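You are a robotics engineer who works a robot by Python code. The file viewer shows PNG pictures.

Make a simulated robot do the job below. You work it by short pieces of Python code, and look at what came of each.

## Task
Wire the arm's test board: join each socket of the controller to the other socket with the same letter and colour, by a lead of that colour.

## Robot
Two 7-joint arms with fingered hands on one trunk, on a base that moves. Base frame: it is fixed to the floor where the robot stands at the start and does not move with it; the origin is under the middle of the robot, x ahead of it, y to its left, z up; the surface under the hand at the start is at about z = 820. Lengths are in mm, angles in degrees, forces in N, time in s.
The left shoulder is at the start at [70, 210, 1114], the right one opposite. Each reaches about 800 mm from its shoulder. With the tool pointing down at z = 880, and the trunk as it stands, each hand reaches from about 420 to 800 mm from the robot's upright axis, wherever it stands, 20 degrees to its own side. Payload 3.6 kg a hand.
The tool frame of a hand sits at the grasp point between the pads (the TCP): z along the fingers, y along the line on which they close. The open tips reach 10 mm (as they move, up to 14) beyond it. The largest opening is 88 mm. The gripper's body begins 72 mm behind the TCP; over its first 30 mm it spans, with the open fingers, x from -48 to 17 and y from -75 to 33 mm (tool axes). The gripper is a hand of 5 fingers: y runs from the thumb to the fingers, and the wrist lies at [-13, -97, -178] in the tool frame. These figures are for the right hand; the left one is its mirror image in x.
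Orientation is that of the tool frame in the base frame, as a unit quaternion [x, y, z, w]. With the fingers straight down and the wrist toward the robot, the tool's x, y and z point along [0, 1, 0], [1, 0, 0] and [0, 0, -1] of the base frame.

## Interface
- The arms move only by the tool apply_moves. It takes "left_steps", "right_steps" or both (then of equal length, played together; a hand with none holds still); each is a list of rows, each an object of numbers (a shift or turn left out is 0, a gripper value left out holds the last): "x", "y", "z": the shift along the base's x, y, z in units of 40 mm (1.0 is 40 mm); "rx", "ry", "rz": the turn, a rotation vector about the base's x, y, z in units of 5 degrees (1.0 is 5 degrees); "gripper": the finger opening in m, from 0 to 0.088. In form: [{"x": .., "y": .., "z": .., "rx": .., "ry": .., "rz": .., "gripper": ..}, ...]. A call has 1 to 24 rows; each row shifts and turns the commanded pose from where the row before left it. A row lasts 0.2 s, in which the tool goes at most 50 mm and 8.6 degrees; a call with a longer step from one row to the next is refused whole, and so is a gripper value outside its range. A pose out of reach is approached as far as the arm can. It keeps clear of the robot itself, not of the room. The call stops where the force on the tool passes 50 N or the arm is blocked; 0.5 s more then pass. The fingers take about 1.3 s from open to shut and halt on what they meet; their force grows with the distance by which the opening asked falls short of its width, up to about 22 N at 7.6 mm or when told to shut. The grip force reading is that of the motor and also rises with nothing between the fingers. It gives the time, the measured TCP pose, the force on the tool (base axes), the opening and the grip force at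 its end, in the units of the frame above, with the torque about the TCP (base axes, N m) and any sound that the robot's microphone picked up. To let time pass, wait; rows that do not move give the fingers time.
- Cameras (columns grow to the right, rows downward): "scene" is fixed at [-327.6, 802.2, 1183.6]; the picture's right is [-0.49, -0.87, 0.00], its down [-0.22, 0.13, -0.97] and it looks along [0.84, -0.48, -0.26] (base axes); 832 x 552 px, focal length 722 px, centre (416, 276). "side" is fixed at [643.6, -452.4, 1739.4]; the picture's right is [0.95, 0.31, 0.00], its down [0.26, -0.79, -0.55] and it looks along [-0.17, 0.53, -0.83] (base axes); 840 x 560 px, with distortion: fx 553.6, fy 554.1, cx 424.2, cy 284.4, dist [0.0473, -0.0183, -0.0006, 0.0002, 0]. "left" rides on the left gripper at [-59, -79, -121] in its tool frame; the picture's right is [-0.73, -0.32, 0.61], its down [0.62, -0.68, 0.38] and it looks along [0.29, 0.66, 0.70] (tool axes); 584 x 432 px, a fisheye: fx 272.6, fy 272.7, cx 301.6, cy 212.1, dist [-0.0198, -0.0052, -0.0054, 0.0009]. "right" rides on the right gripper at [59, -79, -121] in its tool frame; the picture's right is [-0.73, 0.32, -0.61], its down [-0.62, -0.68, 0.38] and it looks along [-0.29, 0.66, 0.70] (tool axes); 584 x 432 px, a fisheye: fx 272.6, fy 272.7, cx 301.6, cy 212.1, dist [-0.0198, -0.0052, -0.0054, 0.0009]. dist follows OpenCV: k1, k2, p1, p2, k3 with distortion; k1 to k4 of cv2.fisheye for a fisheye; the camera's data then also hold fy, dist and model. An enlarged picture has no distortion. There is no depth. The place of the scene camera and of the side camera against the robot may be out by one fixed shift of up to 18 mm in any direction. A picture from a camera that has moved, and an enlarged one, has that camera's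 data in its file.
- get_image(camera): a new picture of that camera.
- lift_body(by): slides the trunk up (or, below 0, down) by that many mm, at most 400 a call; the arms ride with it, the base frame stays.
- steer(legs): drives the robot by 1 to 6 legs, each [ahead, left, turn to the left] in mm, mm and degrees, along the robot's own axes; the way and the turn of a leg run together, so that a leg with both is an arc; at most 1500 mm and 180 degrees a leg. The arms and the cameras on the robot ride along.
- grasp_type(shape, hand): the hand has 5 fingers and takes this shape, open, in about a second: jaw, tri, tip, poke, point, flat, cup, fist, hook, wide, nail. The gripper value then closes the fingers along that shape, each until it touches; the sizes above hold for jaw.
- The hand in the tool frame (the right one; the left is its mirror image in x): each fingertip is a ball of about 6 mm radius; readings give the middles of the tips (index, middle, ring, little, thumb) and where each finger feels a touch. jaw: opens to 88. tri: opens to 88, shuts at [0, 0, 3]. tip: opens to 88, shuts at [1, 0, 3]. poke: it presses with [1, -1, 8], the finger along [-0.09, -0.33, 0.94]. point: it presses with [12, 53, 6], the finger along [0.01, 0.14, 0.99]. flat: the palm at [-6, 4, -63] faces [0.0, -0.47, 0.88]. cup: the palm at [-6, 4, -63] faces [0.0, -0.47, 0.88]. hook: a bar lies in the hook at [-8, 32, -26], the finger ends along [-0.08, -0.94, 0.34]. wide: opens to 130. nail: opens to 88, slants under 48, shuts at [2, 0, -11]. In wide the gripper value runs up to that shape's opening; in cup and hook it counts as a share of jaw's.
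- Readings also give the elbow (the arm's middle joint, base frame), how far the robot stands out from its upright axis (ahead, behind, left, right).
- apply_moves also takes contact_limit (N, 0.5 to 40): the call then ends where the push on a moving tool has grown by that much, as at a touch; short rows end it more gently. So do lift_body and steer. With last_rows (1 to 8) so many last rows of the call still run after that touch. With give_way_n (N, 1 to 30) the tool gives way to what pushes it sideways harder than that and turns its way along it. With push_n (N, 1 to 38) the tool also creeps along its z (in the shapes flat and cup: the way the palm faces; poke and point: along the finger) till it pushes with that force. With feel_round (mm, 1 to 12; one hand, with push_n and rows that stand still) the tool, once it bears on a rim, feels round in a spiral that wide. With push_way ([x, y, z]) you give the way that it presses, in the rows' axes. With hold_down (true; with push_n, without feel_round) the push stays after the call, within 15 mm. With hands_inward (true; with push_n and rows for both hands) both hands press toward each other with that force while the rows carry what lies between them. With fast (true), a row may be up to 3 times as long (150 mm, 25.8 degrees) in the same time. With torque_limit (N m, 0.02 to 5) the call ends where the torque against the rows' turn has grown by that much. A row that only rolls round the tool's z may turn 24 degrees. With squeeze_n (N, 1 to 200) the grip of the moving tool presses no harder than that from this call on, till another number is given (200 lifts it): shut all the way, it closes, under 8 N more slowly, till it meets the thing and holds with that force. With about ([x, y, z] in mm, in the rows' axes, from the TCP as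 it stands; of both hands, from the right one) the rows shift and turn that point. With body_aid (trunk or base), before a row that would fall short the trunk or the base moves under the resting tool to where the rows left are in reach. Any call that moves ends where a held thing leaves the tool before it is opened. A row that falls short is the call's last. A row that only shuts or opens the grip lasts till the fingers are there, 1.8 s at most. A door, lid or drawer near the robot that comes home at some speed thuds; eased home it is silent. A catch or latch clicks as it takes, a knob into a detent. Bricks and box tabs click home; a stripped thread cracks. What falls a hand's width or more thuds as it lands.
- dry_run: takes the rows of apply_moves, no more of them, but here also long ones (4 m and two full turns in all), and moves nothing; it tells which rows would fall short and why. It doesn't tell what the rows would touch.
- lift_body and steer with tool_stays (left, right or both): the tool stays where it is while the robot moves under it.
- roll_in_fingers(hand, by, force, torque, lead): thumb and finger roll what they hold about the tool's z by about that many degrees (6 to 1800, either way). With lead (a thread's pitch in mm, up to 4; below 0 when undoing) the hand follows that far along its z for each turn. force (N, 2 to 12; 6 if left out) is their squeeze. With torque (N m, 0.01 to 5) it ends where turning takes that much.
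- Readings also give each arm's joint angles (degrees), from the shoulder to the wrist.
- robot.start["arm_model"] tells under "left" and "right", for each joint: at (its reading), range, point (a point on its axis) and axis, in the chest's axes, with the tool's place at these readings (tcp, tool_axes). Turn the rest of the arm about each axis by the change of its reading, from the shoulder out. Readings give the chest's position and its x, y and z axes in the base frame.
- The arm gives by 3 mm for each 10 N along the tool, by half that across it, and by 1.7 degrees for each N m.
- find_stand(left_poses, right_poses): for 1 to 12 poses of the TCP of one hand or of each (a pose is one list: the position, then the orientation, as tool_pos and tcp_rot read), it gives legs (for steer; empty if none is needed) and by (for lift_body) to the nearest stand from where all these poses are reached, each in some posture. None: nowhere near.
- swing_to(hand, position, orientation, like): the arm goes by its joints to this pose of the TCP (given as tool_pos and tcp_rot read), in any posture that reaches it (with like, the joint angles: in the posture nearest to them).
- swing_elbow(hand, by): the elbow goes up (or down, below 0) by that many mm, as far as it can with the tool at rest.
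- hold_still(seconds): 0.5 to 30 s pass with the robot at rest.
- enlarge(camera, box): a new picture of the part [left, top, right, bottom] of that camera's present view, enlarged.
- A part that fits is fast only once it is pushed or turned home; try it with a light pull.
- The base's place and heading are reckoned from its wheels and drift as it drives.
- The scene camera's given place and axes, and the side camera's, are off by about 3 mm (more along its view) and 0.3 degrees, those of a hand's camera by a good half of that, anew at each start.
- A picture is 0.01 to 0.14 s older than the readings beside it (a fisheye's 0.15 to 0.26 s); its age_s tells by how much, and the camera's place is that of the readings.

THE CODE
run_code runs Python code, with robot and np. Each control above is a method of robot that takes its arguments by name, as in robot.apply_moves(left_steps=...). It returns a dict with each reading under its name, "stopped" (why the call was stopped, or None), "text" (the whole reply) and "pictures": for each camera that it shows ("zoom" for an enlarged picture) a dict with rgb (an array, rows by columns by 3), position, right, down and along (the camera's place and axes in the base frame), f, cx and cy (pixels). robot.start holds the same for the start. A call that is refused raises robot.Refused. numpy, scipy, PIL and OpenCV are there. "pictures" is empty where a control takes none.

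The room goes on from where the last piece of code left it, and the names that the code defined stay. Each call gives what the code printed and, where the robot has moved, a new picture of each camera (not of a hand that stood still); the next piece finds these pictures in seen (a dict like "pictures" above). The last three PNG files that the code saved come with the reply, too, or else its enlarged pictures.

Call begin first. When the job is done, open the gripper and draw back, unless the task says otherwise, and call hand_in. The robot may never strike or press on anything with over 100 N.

Request:
begin()

```text
The code runs in /workdir/runs/start0.
time: 0.0
left_tool_pos: [477.1, 261.6, 1187.5]
left_tcp_rot: [0.707, 0.707, 0.0, -0.002]
left_ft_force: [-0.5, -0.3, 0.2]
left_ft_torque: [0.02, -0.02, -0.01]
left_gripper_width: 88.0
left_finger_force: 0.0
left_shape: jaw
left_fingertips: [[-4.4, 48.9, 1.7], [8.9, 50.3, 3.2], [22.5, 50.6, -0.3], [36.8, 48.2, -15.2], [0.3, -49.5, 1.7]]
left_joint angles: [-9.7, 132.5, 34.5, 107.1, 112.8, -64.1, 40.4]
left_elbow: [130.1, 424.1, 1329.9]
right_tool_pos: [551.6, -139.4, 1114.8]
right_tcp_rot: [0.708, 0.706, -0.001, -0.001]
right_ft_force: [-0.3, 0.5, -0.1]
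right_ft_torque: [-0.01, -0.03, 0.0]
right_gripper_width: 87.4
right_finger_force: 0.0
right_shape: jaw
right_fingertips: [[4.4, 49.2, 2.7], [-9.0, 51.1, 3.2], [-22.9, 50.2, -0.5], [-35.7, 47.5, -15.6], [-0.1, -50.0, 0.9]]
right_joint angles: [119.4, 40.9, -95.4, 101.0, 82.2, -80.9, 61.0]
right_elbow: [291.4, -389.4, 1234.1]
trunk travel left (down, up): [-650.0, 290.0]
robot x, y, heading: [-3.7, -0.4, -0.1]
stands out: [615.0, 267.0, 505.0, 455.0]
chest position: [3.5, 0.5, 1114.8]
chest axes: [[1.0, 0.0, -0.0025], [0.0, 1.0, -0.0004], [0.0025, 0.0004, 1.0]]
at 0 s; pictures: scene, right, left, side
```

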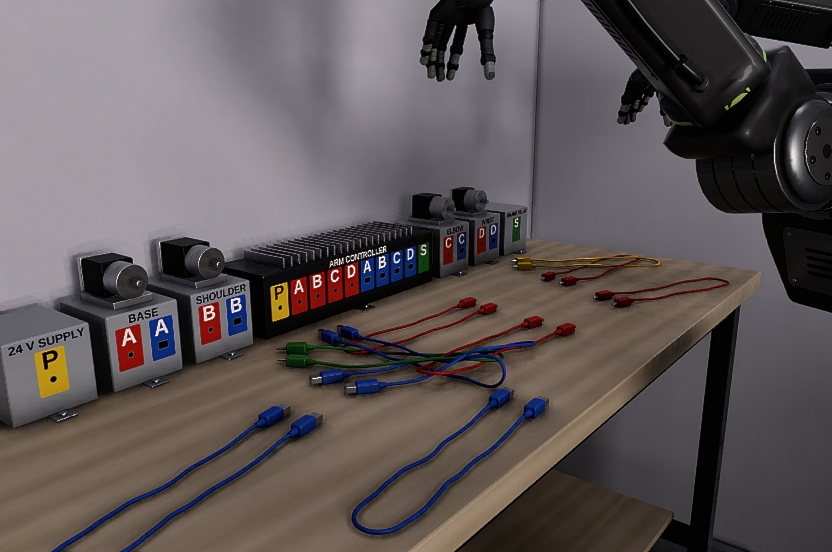

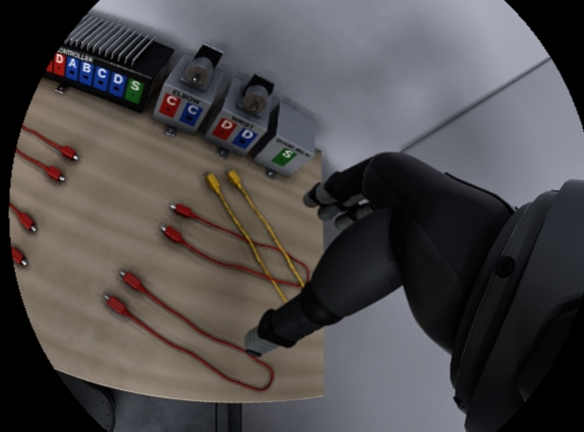

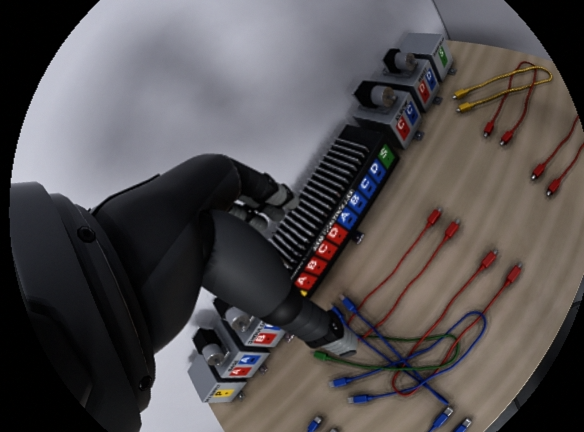

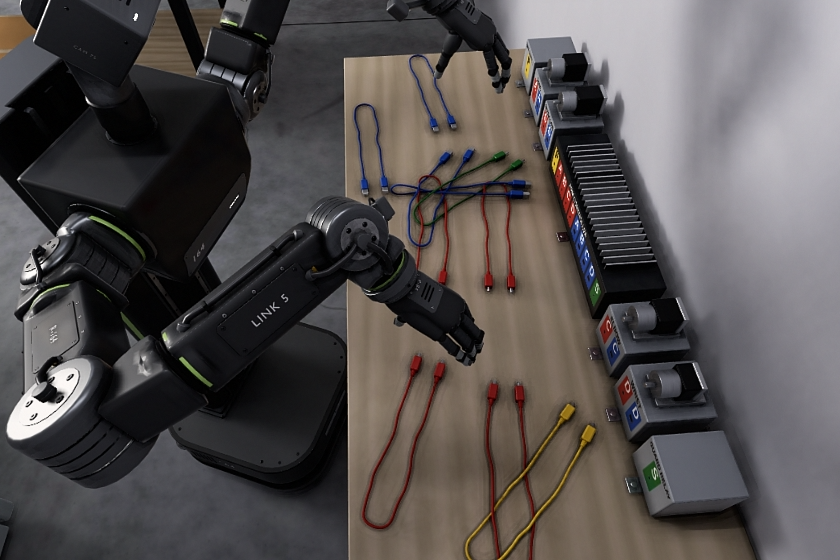

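```python
import json, time
print(robot.start.keys())
for k,v in robot.start['pictures'].items():
    print(k,{a:b for a,b in v.items() if a!='rgb'})
print(robot.start['arm_model'])
r=robot.enlarge(camera='scene', box=[0,230,280,430])
print(r['text'])
r=robot.enlarge(camera='scene', box=[230,210,470,370])
r=robot.enlarge(camera='scene', box=[250,280,590,450])
```

```text
dict_keys(['stopped', 'text', 'time', 'left_tool_pos', 'left_tcp_rot', 'left_ft_force', 'left_ft_torque', 'left_gripper_width', 'left_finger_force', 'left_shape', 'left_fingertips', 'left_joint angles', 'left_elbow', 'right_tool_pos', 'right_tcp_rot', 'right_ft_force', 'right_ft_torque', 'right_gripper_width', 'right_finger_force', 'right_shape', 'right_fingertips', 'right_joint angles', 'right_elbow', 'trunk travel left (down, up)', 'robot x, y, heading', 'stands out', 'chest position', 'chest axes', 'pictures', 'arm_model'])
scene {'position': array([-327.6,  802.2, 1183.6]), 'right': array([-0.4943, -0.8693,  0.    ]), 'down': array([-0.2249,  0.1279, -0.9659]), 'along': array([ 0.8397, -0.4775, -0.2587]), 'f': 721.9, 'cx': 416.0, 'cy': 276.0, 'age_s': 0.097}
right {'position': array([ 473.2,  -80.7, 1235.2]), 'right': array([ 0.3222, -0.7259,  0.6077]), 'down': array([-0.6827, -0.6228, -0.3821]), 'along': array([ 0.6558, -0.2917, -0.6962]), 'f': 272.6, 'cx': 301.6, 'cy': 212.1, 'fy': 272.7, 'dist': array([-0.0198, -0.0052, -0.0054,  0.0009]), 'model': 'fisheye', 'age_s': 0.237}
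left {'position': array([ 397.8,  202.1, 1309. ]), 'right': array([-0.3229, -0.7268, -0.6063]), 'down': array([-0.6815,  0.623 , -0.3839]), 'along': array([ 0.6567,  0.2892, -0.6965]), 'f': 272.6, 'cx': 301.6, 'cy': 212.1, 'fy': 272.7, 'dist': array([-0.0198, -0.0052, -0.0054,  0.0009]), 'model': 'fisheye', 'age_s': 0.171}
side {'position': array([ 643.6, -452.4, 1739.4]), 'right': array([0.9517, 0.3071, 0.    ]), 'down': array([ 0.2559, -0.7932, -0.5525]), 'along': array([-0.1697,  0.5258, -0.8335]), 'f': 553.6, 'cx': 424.2, 'cy': 284.4, 'fy': 554.1, 'dist': array([ 0.0473, -0.0183, -0.0006,  0.0002,  0.    ]), 'model': 'radial', 'age_s': 0.102}
{'left': {'at': [-9.7, 132.46, 34.49, 107.14, 112.82, -64.11, 40.4], 'range': [[-66.0, 170.0], [-23.0, 147.0], [-147.0, 147.0], [2.0, 144.0], [-164.0, 164.0], [-81.0, 81.0], [-172.0, 172.0]], 'point': [[67.3, 142.0, 0.4], [67.3, 209.9, 0.4], [77.6, 277.8, 61.7], [127.3, 425.0, 212.7], [213.5, 387.9, 239.8], [373.9, 272.5, 252.9], [407.2, 272.6, 209.1]], 'axis': [[0.0, -1.0, -0.0004], [0.9861, 0.0001, -0.1661], [-0.1122, -0.7375, -0.666], [0.4574, 0.5567, -0.6935], [-0.81, 0.5827, -0.0664], [-0.5158, -0.7616, -0.3924], [-0.6048, -0.0007, 0.7964]], 'slides': [False, False, False, False, False, False, False], 'tcp': [471.5, 260.1, 75.4], 'tool_axes': [[-0.0005, 1.0, 0.0005], [1.0, 0.0005, 0.0038], [0.0038, 0.0005, -1.0]]}, 'right': {'at': [119.36, 40.87, -95.43, 100.96, 82.18, -80.91, 61.03], 'range': [[-66.0, 170.0], [-23.0, 147.0], [-147.0, 147.0], [2.0, 144.0], [-164.0, 164.0], [-81.0, 81.0], [-172.0, 172.0]], 'point': [[67.3, -142.8, 0.3], [67.3, -210.7, 0.2], [127.8, -270.9, 34.5], [287.0, -389.5, 121.4], [353.7, -323.6, 148.6], [448.2, -152.6, 181.0], [481.5, -152.6, 137.2]], 'axis': [[0.0, -1.0, -0.0004], [0.4925, 0.0003, -0.8703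], [0.6582, -0.6544, 0.3722], [-0.4364, 0.0712, 0.8969], [0.4772, 0.8634, 0.1636], [0.6963, -0.4851, 0.5291], [0.6048, -0.0005, -0.7964]], 'slides': [False, False, False, False, False, False, False], 'tcp': [545.8, -140.1, 3.5], 'tool_axes': [[0.0009, 1.0, 0.0001], [1.0, -0.0009, 0.0037], [0.0037, 0.0001, -1.0]]}}
2.76 times; it has an f, cx and cy of its own
at 0 s; pictures: 002_zoom.png, 003_zoom.png, 004_zoom.png
```

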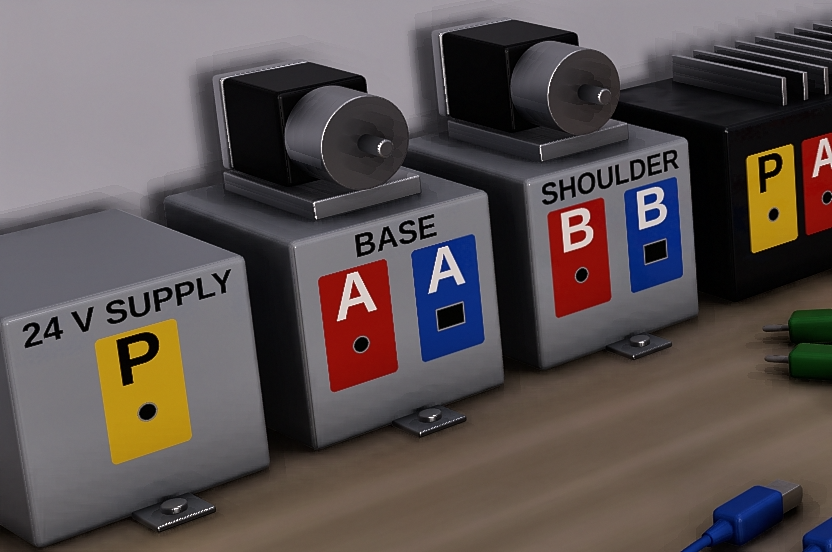

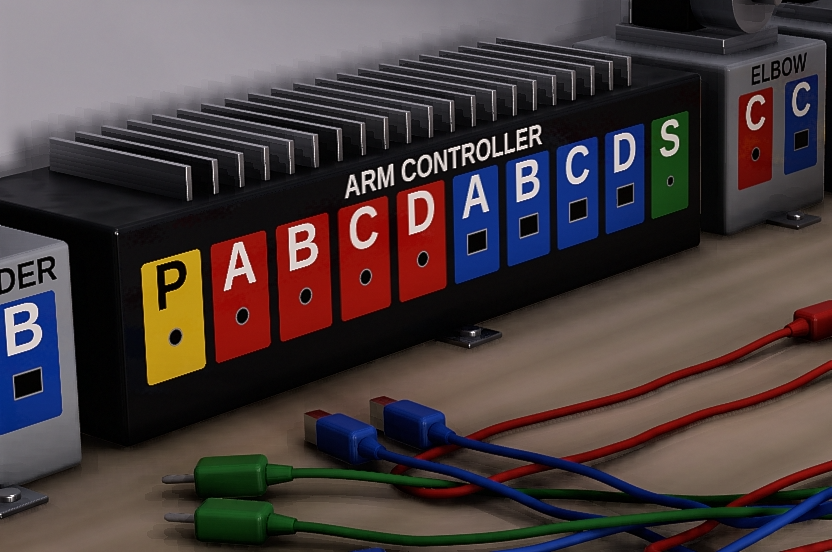

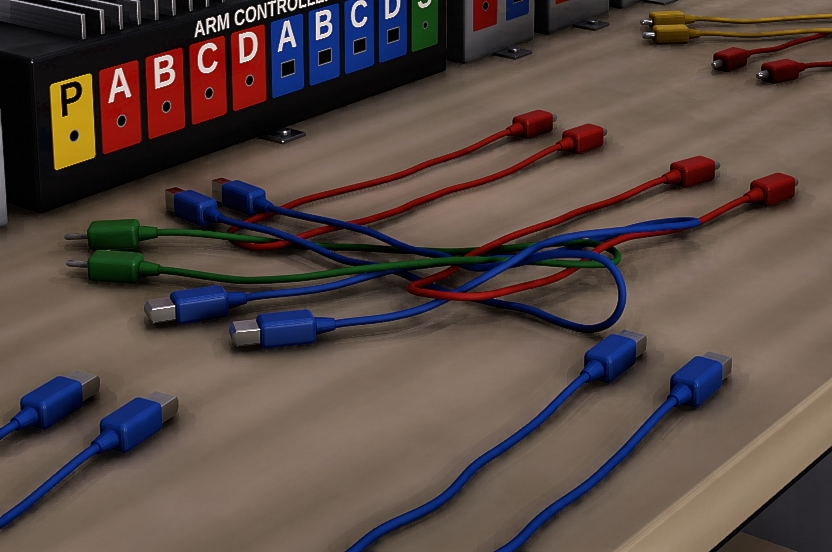

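```python
r=robot.enlarge(camera='scene', box=[270,310,410,405])
r=robot.enlarge(camera='side', box=[340,130,560,300])
r=robot.enlarge(camera='side', box=[340,340,660,560])
```

```text
at 0 s; pictures: 005_zoom.png, 006_zoom.png, 007_zoom.png
```

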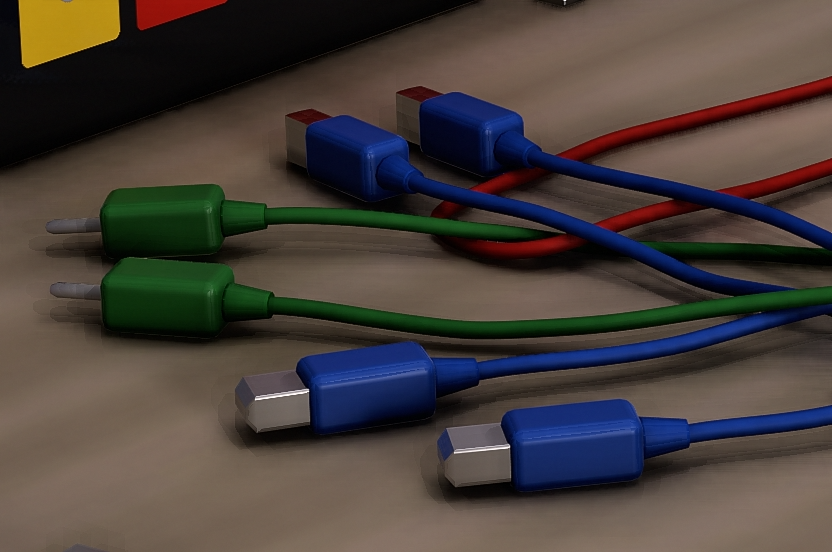

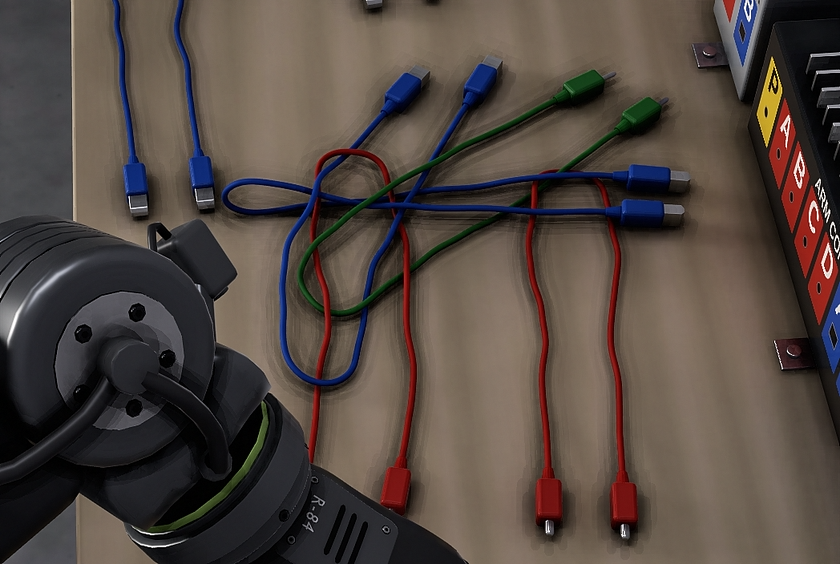

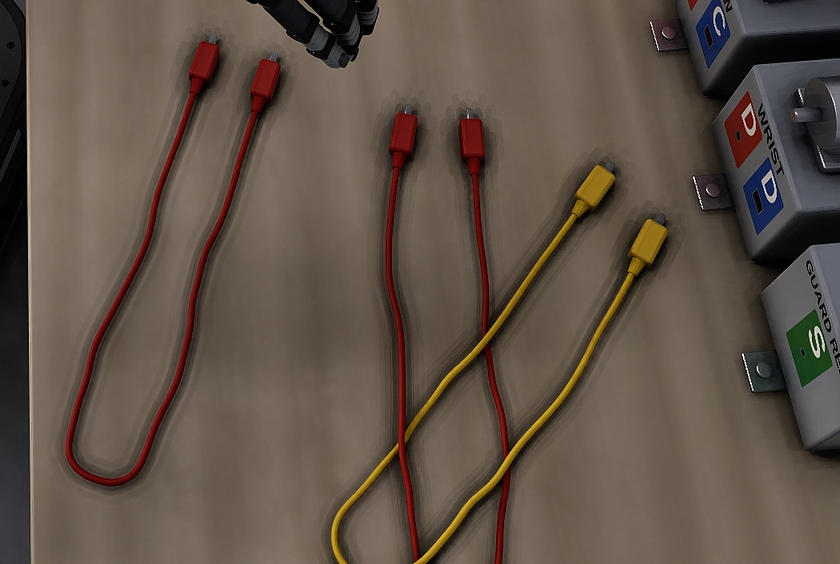

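```python
lib = r'''
import numpy as np, cv2
from PIL import Image, ImageDraw
from scipy.spatial.transform import Rotation as Rot
np.set_printoptions(precision=2, suppress=True, linewidth=160)
def camR(p): 
    M=np.array([p['right'],p['down'],p['along']],float)
    u,s,vt=np.linalg.svd(M); return u@vt
def proj(p,X):
    X=np.asarray(X,float); sh=X.shape[:-1]; X=X.reshape(-1,3)
    c=(X-np.asarray(p['position']))@camR(p).T
    fx=p['f']; fy=p.get('fy',fx); m=p.get('model')
    if m=='fisheye':
        r=np.hypot(c[:,0],c[:,1])+1e-12; th=np.arctan2(r,c[:,2]); k=p['dist']
        td=th*(1+k[0]*th**2+k[1]*th**4+k[2]*th**6+k[3]*th**8)
        x=c[:,0]/r*td; y=c[:,1]/r*td
    else:
        x=c[:,0]/c[:,2]; y=c[:,1]/c[:,2]
        if m=='radial':
            k1,k2,p1,p2,k3=p['dist']; r2=x*x+y*y; g=1+k1*r2+k2*r2**2+k3*r2**3
            x,y=x*g+2*p1*x*y+p2*(r2+2*x*x), y*g+p1*(r2+2*y*y)+2*p2*x*y
    return np.stack([fx*x+p['cx'],fy*y+p['cy']],-1).reshape(sh+(2,))
def ray(p,uv):
    fx=p['f']; fy=p.get('fy',fx); m=p.get('model')
    x=(uv[0]-p['cx'])/fx; y=(uv[1]-p['cy'])/fy
    if m=='fisheye':
        td=np.hypot(x,y)+1e-12; th=td; k=p['dist']
        for i in range(30): th=td/(1+k[0]*th**2+k[1]*th**4+k[2]*th**6+k[3]*th**8)
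        d=np.array([x/td*np.sin(th),y/td*np.sin(th),np.cos(th)])
    elif m=='radial':
        q=cv2.undistortPoints(np.array([[[x,y]]],float),np.eye(3),np.array(p['dist'],float))[0,0]; d=np.array([q[0],q[1],1])
    else: d=np.array([x,y,1.])
    d=camR(p).T@d
    return np.asarray(p['position'],float), d/np.linalg.norm(d)
def onz(p,uv,z):
    o,d=ray(p,uv); return o+d*(z-o[2])/d[2]
def onplane(p,uv,P0,n):
    o,d=ray(p,uv); return o+d*((np.asarray(P0)-o)@n)/(d@n)
def tri(*rs):
    A=np.zeros((3,3)); b=np.zeros(3)
    for o,d in rs:
        M=np.eye(3)-np.outer(d,d); A+=M; b+=M@o
    X=np.linalg.solve(A,b)
    return X,[float(np.linalg.norm(np.cross(X-o,d))) for o,d in rs]
def warp(p,O,ex,ey,w,h,s):
    # picture of the plane O + ex*u + ey*v ; u in 0..w mm, v in 0..h mm ; s px per mm
    u,v=np.meshgrid((np.arange(int(w*s))+.5)/s,(np.arange(int(h*s))+.5)/s)
    X=np.asarray(O,float)+u[...,None]*np.asarray(ex,float)+v[...,None]*np.asarray(ey,float)
    uv=(proj(p,X)-0.5).astype(np.float32)
    return cv2.remap(np.ascontiguousarray(p['rgb']),uv[...,0],uv[...,1],cv2.INTER_CUBIC)
def topmap(p,z,x0,x1,y0,y1,s,grid=50):
    im=warp(p,[x1,y1,z],[0,-1,0],[-1,0,0],y1-y0,x1-x0,s).copy()
    if grid:
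        ov=im.copy()
        for y in range(int(np.ceil(y0/grid))*grid,int(y1)+1,grid):
            c=int((y1-y)*s); cv2.line(ov,(c,0),(c,im.shape[0]),(255,255,255),1); cv2.putText(im,str(y),(c+2,12),0,0.38,(0,255,255),1);cv2.putText(ov,str(y),(c+2,12),0,0.38,(0,255,255),1)
        for x in range(int(np.ceil(x0/grid))*grid,int(x1)+1,grid):
            c=int((x1-x)*s); cv2.line(ov,(0,c),(im.shape[1],c),(255,255,255),1); cv2.putText(im,str(x),(2,c-2),0,0.38,(0,255,255),1);cv2.putText(ov,str(x),(2,c-2),0,0.38,(0,255,255),1)
        im=cv2.addWeighted(im,0.75,ov,0.25,0)
    return im
def save(im,name): Image.fromarray(np.asarray(im)).save(name)
'''
open('/workdir/lib0.py','w').write(lib)
exec(lib)
S0=robot.start['pictures']
save(topmap(S0['side'],823,250,800,-500,800,1.2),'top_side.png')
save(topmap(S0['scene'],823,250,800,-500,800,1.2),'top_scene.png')
save(topmap(S0['right'],823,250,800,-500,800,1.2),'top_right.png')
```

```text
at 0 s; pictures: top_side.png, top_scene.png, top_right.png
```

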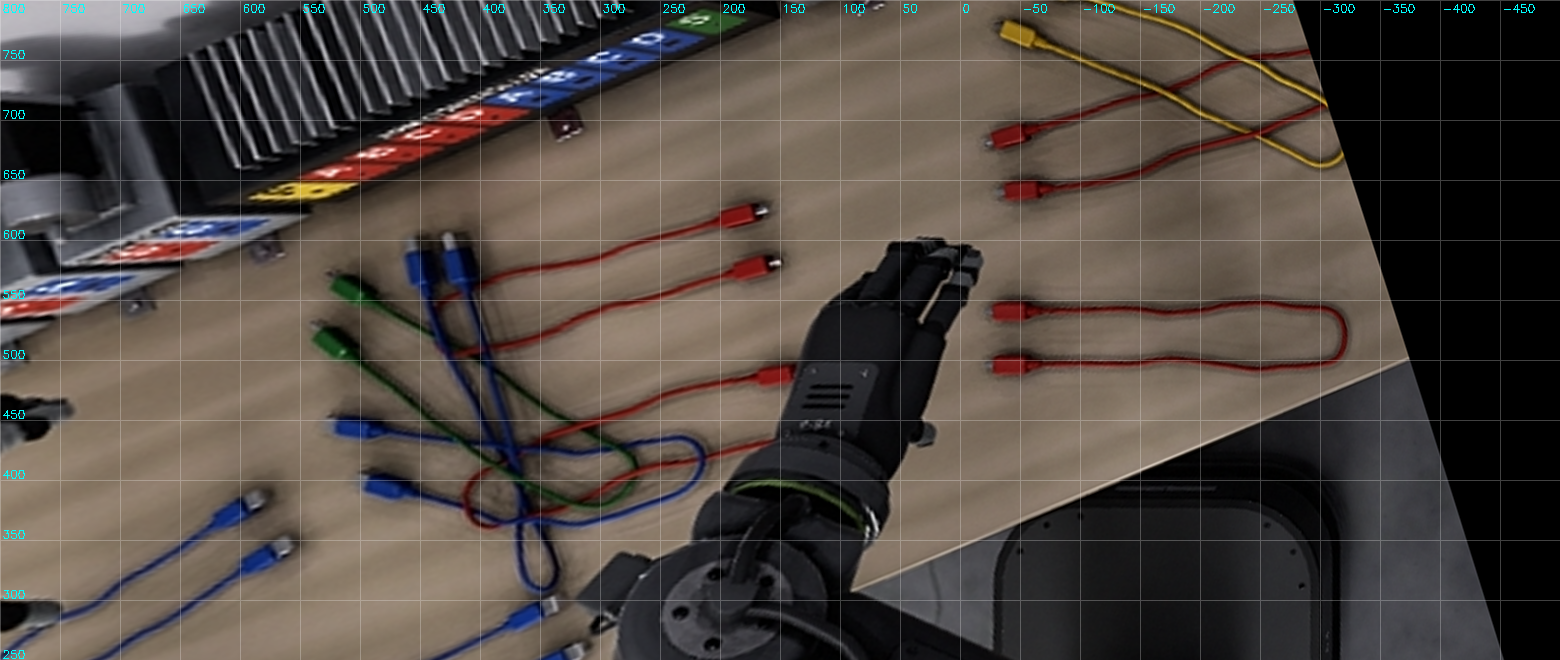

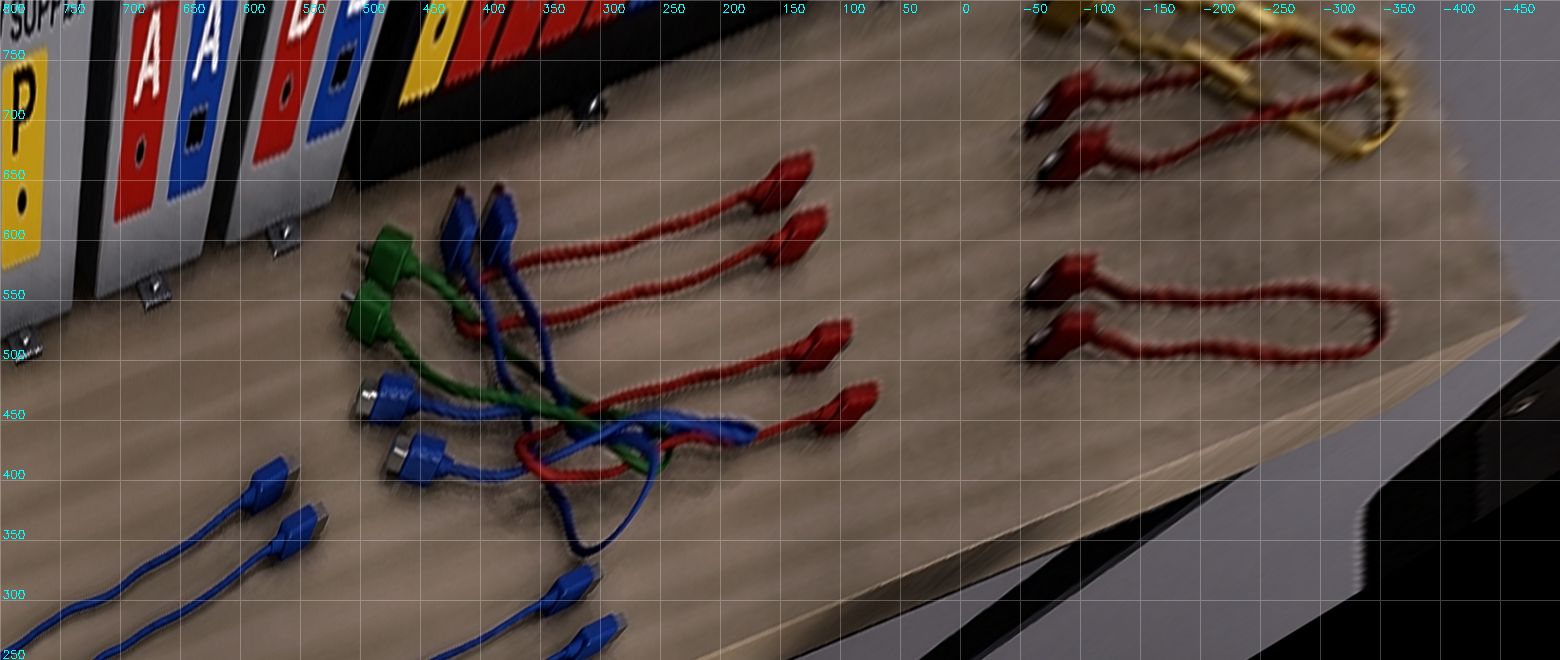

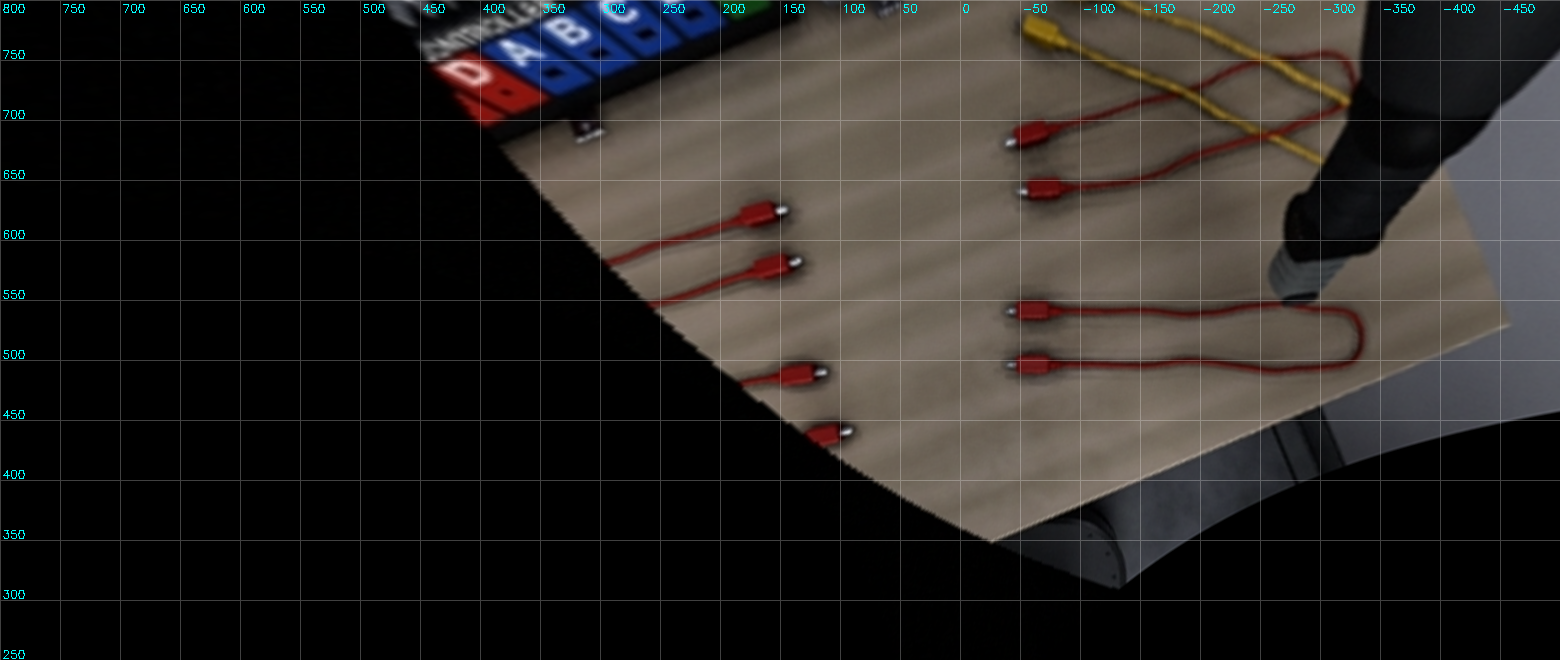

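```python
lib1=r'''
TH=np.radians(22.5)
def setTH(d):
    global TH,EU,EV,RT
    TH=np.radians(d); EU=np.array([np.cos(TH),np.sin(TH),0]); EV=np.array([-np.sin(TH),np.cos(TH),0]); RT=np.array([EU,EV,[0,0,1.]]).T
setTH(22.5)
def T2B(p): return np.asarray(p,float)@RT.T
def B2T(p): return np.asarray(p,float)@RT
def gridim(im,a0,da,b0,db,s,grid):
    # columns: a = a0 + da*col/s ; rows: b = b0 + db*row/s
    im=im.copy(); ov=im.copy(); H,W=im.shape[:2]
    lo,hi=sorted([a0,a0+da*W/s]); 
    for a in range(int(np.ceil(lo/grid))*grid,int(hi)+1,grid):
        c=int((a-a0)*da*s); cv2.line(ov,(c,0),(c,H),(255,255,255),1)
        for I in (im,ov): cv2.putText(I,str(a),(c+2,12),0,0.38,(0,255,255),1)
    lo,hi=sorted([b0,b0+db*H/s]); 
    for b in range(int(np.ceil(lo/grid))*grid,int(hi)+1,grid):
        c=int((b-b0)*db*s); cv2.line(ov,(0,c),(W,c),(255,255,255),1)
        for I in (im,ov): cv2.putText(I,str(b),(2,c-2),0,0.38,(0,255,255),1)
    return cv2.addWeighted(im,0.78,ov,0.22,0)
def tmap(p,z,u0,u1,v0,v1,s,grid=50):
    im=warp(p,T2B([u1,v1,z]),-EV,-EU,v1-v0,u1-u0,s)
    return gridim(im,v1,-1,u1,-1,s,grid) if grid else im
def fmap(p,u,v0,v1,z0,z1,s,grid=20):
    im=warp(p,T2B([u,v1,z1]),-EV,[0,0,-1],v1-v0,z1-z0,s)
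    return gridim(im,v1,-1,z1,-1,s,grid) if grid else im
'''
open('/workdir/lib1.py','w').write(lib1); exec(lib1)
save(tmap(S0['side'],823,280,900,-650,750,1.1),'top_side.png')
save(tmap(S0['left'],823,280,900,-650,750,1.1),'top_left.png')
save(tmap(S0['right'],823,280,900,-650,750,1.1),'top_right.png')
# screws
for nm,a in dict(ctrl=dict(scene=(366,305),side=(561,236),left=(359,238),right=(61,89)),elbow=dict(scene=(460,274),side=(595,353),left=(419,134),right=(171,130))).items():
    print(nm, B2T(tri(*[ray(S0[k],a[k]) for k in ('left','right')])[0]), B2T(tri(*[ray(S0[k],a[k]) for k in ('scene','side')])[0]))
```

```text
ctrl [759.49  22.49 822.08] [760.63  29.3  834.36]
elbow [ 757.92 -247.82  831.47] [ 762.34 -239.92  831.1 ]
at 0 s; pictures: top_side.png, top_left.png, top_right.png
```

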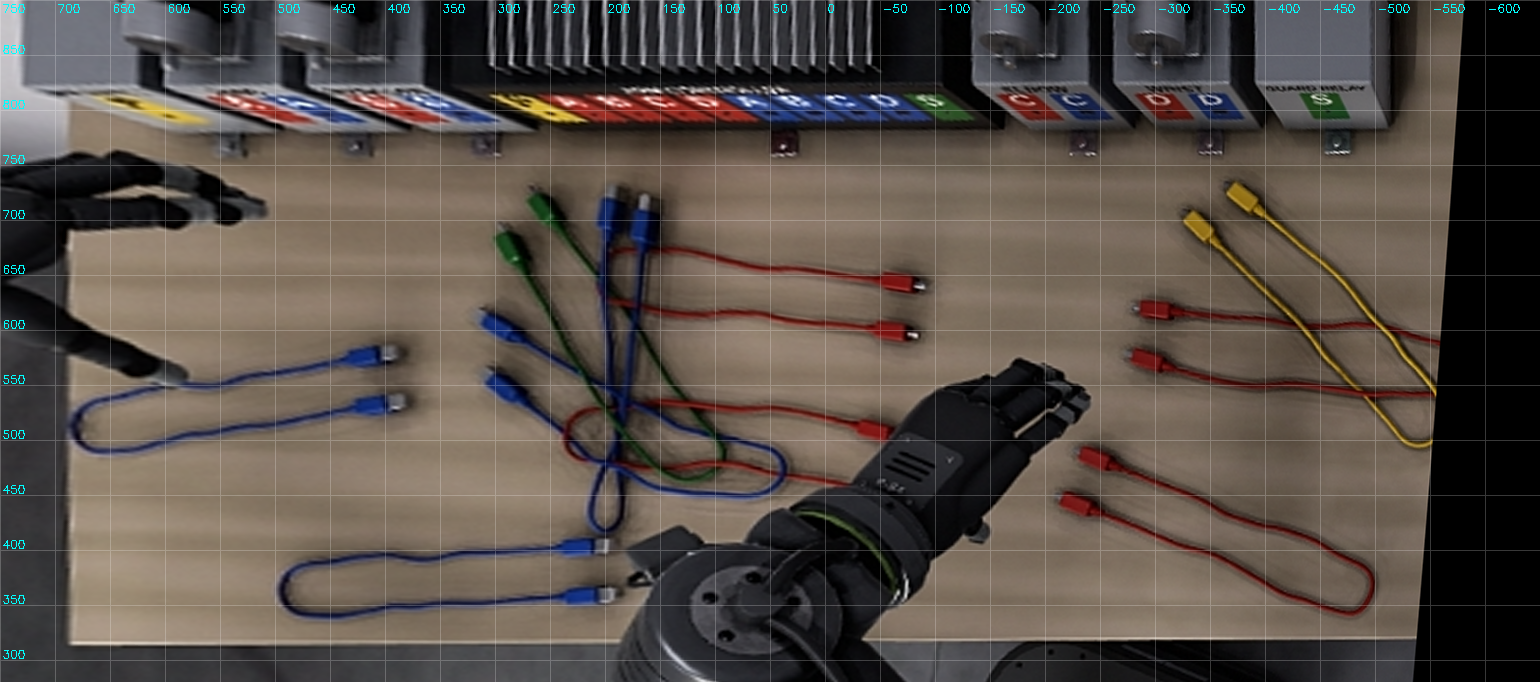

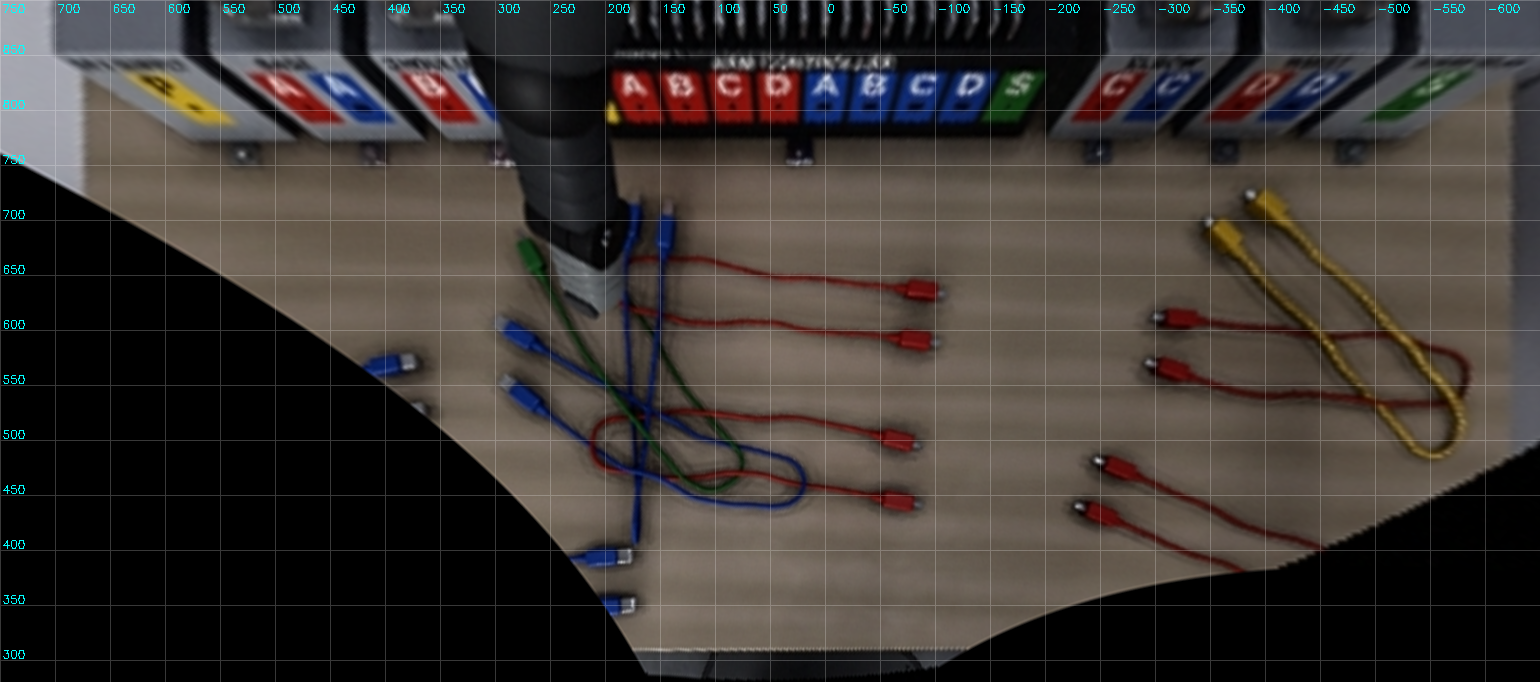

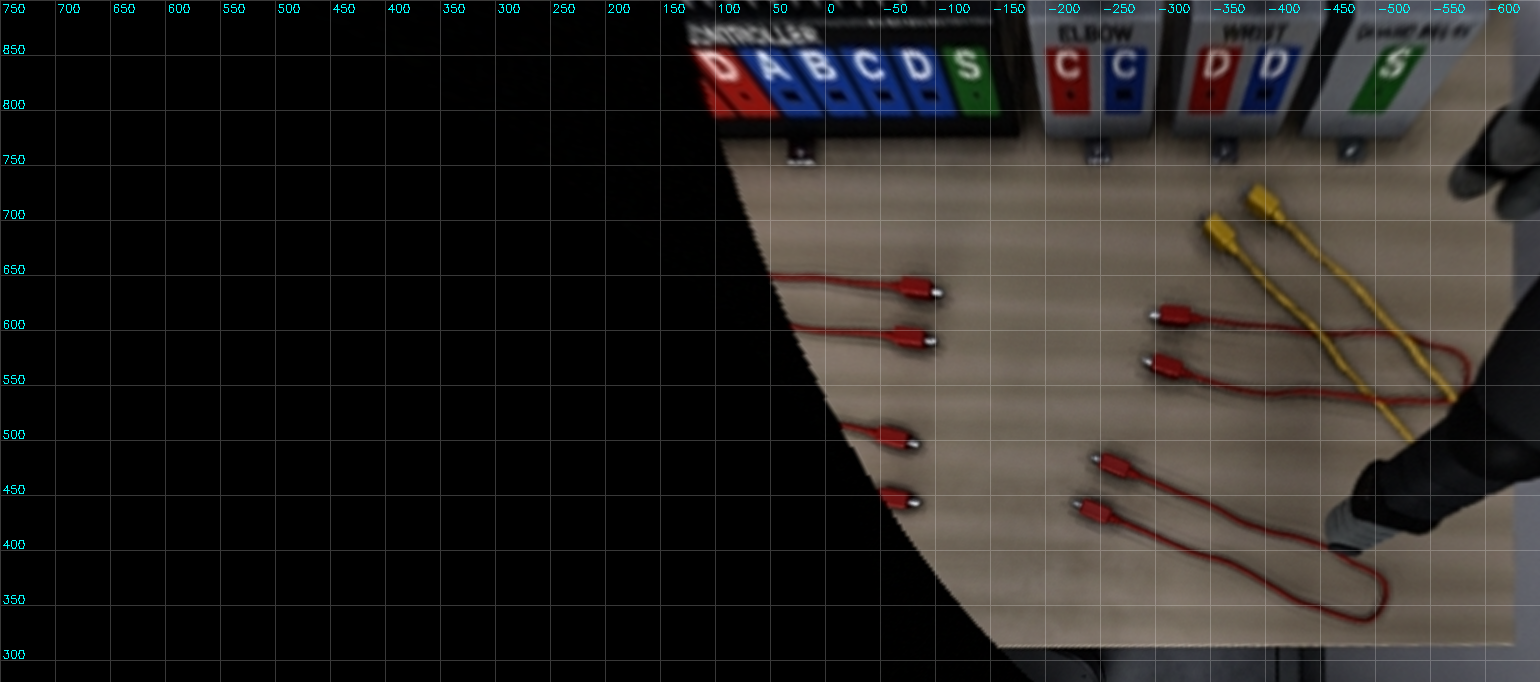

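```python
setTH(22.7)
ims=[fmap(S0['scene'],780,-520,620,800,920,1.4),fmap(S0['side'],780,-520,620,800,920,1.4),fmap(S0['left'],773,-520,620,800,920,1.4),fmap(S0['right'],773,-520,620,800,920,1.4)]
save(np.vstack(ims),'faces.png')
z=robot.enlarge(camera='scene', box=[100,310,200,380])
z=robot.enlarge(camera='side', box=[490,150,550,210])
save(z['pictures']['zoom']['rgb'],'z1.png')
z=robot.enlarge(camera='scene', box=[110,310,190,380])
save(z['pictures']['zoom']['rgb'],'z2.png')
```

```text
at 0 s; pictures: faces.png, z1.png, z2.png
```

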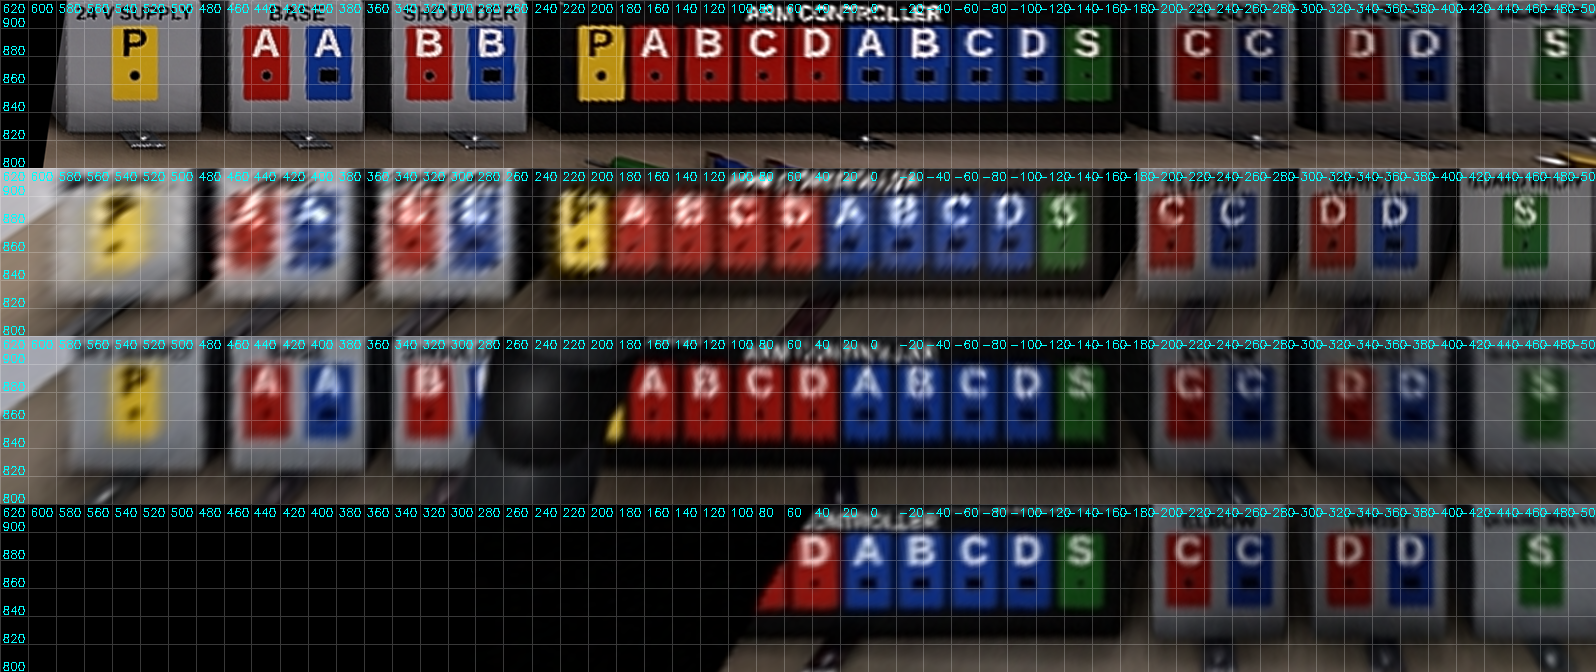

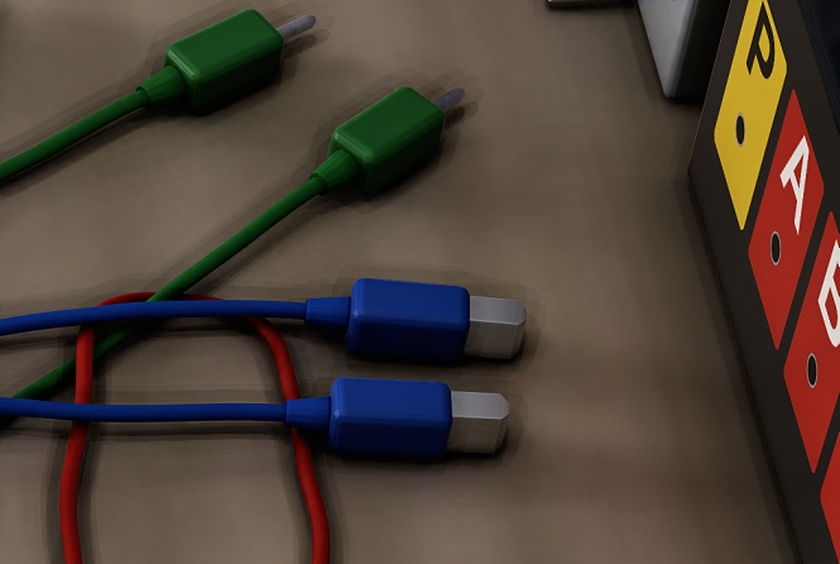

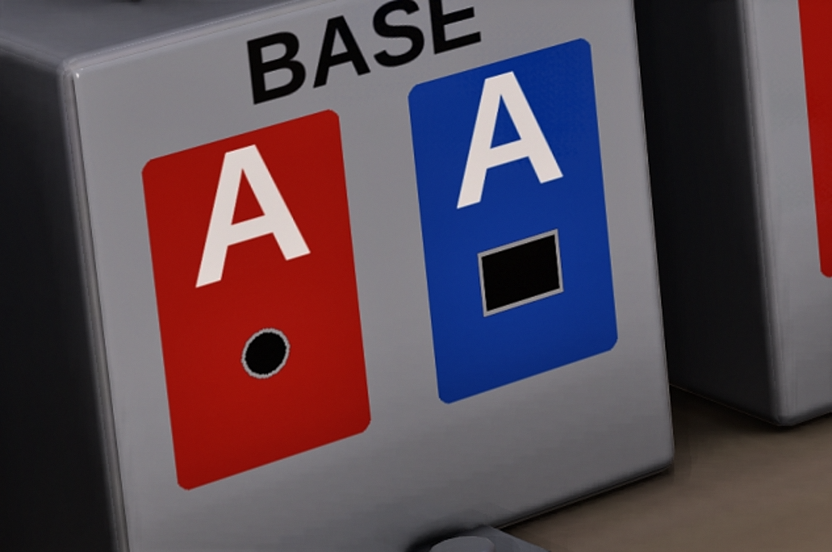

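```python
ims=[]
for sh in ['tri','tip','nail']:
    t0=time.time()
    r=robot.grasp_type(shape=sh,hand='left')
    print(sh,'open',r['left_fingertips'],r['left_gripper_width'])
    for g in (0.03,0.016):
        r=robot.apply_moves(left_steps=[{'gripper':g}])
        print(sh,g,r['left_fingertips'],r['left_gripper_width'],r['time'])
    a=robot.enlarge(camera='scene', box=[380,0,540,106])['pictures']['zoom']['rgb']
    b=robot.enlarge(camera='side', box=[400,0,560,106])['pictures']['zoom']['rgb']
    c=robot.enlarge(camera='left', box=[160,140,400,318])['pictures']['zoom']['rgb']
    ims.append(np.hstack([cv2.resize(x,(520,346)) for x in (a,b,c)]))
    print(time.time()-t0)
save(np.vstack(ims),'shapes.png')
print(r['text'])
```

```text
tri open [[-6.9, 48.8, 2.0], [7.1, 49.9, 2.1], [20.1, -5.7, -41.7], [30.4, -6.8, -47.2], [0.3, -49.5, 1.7]] 86.3
tri 0.03 [[-7.4, 20.8, 2.7], [7.3, 20.5, 2.9], [21.4, -5.4, -47.2], [30.5, -6.2, -52.2], [0.5, -21.4, 2.6]] 31.4 3.3
tri 0.016 [[-7.6, 14.1, 2.3], [6.6, 13.8, 2.7], [21.4, -5.4, -47.2], [30.5, -6.2, -52.2], [0.2, -13.5, 2.8]] 16.3 4.9
5.214461088180542
tip open [[-0.4, 48.2, 2.1], [6.5, -4.1, -37.1], [21.4, -5.4, -47.2], [30.5, -6.2, -52.2], [1.6, -48.5, 2.0]] 81.5
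tip 0.03 [[-0.9, 18.2, 3.6], [6.9, -2.7, -39.9], [20.4, -6.6, -45.9], [30.5, -6.2, -52.2], [-0.1, -20.1, 2.1]] 28.7 7.8
tip 0.016 [[0.8, 12.5, 3.5], [6.9, -2.7, -39.9], [21.2, -6.7, -47.2], [30.5, -6.2, -52.2], [-0.5, -12.8, 1.5]] 16.3 8.9
4.504987955093384
nail open [[0.3, 48.0, 2.6], [6.9, -2.7, -39.9], [21.6, -6.1, -45.7], [30.5, -6.2, -52.2], [-0.2, -48.4, 2.4]] 81.8
nail 0.03 [[-1.1, 20.9, -11.4], [7.0, -2.5, -38.5], [21.6, -6.1, -45.7], [30.5, -6.2, -52.2], [-1.2, -22.3, -11.0]] 29.8 12.0
nail 0.016 [[-2.8, 11.9, -11.2], [6.8, -2.9, -40.4], [21.5, -6.3, -46.7], [30.5, -6.2, -52.2], [-1.6, -14.3, -11.9]] 15.6 13.3
4.997467756271362
time: 13.3
left_tool_pos: [475.7, 260.2, 1187.5]
left_tcp_rot: [0.707, 0.707, 0.0, -0.002]
left_ft_force: [0.1, 0.0, 0.3]
left_mean force: [0.01, -0.03, 0.06]
left_ft_torque: [-0.01, -0.01, 0.01]
left_gripper_width: 15.6
left_finger_force: 0.0
left_shape: nail
left_fingertips: [[-2.8, 11.9, -11.2], [6.8, -2.9, -40.4], [21.5, -6.3, -46.7], [30.5, -6.2, -52.2], [-1.6, -14.3, -11.9]]
left_joint angles: [-9.5, 132.4, 34.5, 107.3, 112.9, -64.3, 40.4]
left_elbow: [130.3, 424.8, 1324.4]
right_tool_pos: [551.4, -139.4, 1115.1]
right_tcp_rot: [0.708, 0.706, -0.002, -0.001]
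right_ft_force: [0.3, 0.5, -0.8]
right_mean force: [0.0, -0.08, -0.02]
right_ft_torque: [-0.02, 0.0, -0.03]
right_gripper_width: 87.4
right_finger_force: 0.1
right_shape: jaw
right_fingertips: [[4.4, 49.2, 2.7], [-9.0, 51.1, 3.2], [-22.9, 50.2, -0.5], [-35.7, 47.5, -15.6], [-0.1, -50.0, 0.9]]
right_joint angles: [119.4, 40.8, -95.4, 100.9, 82.3, -81.0, 61.0]
right_elbow: [291.4, -389.4, 1234.1]
left joints allow a turn about the tool's z of: [80.0, -40.0]
trunk travel left (down, up): [-650.0, 290.0]
robot x, y, heading: [-3.7, -0.4, -0.1]
stands out: [615.0, 267.0, 505.0, 455.0]
chest position: [3.5, 0.5, 1114.8]
chest axes: [[1.0, 0.0, -0.0024], [0.0, 1.0, -0.0003], [0.0024, 0.0003, 1.0]]
at 13 s; pictures: scene, left, side, shapes.png
```

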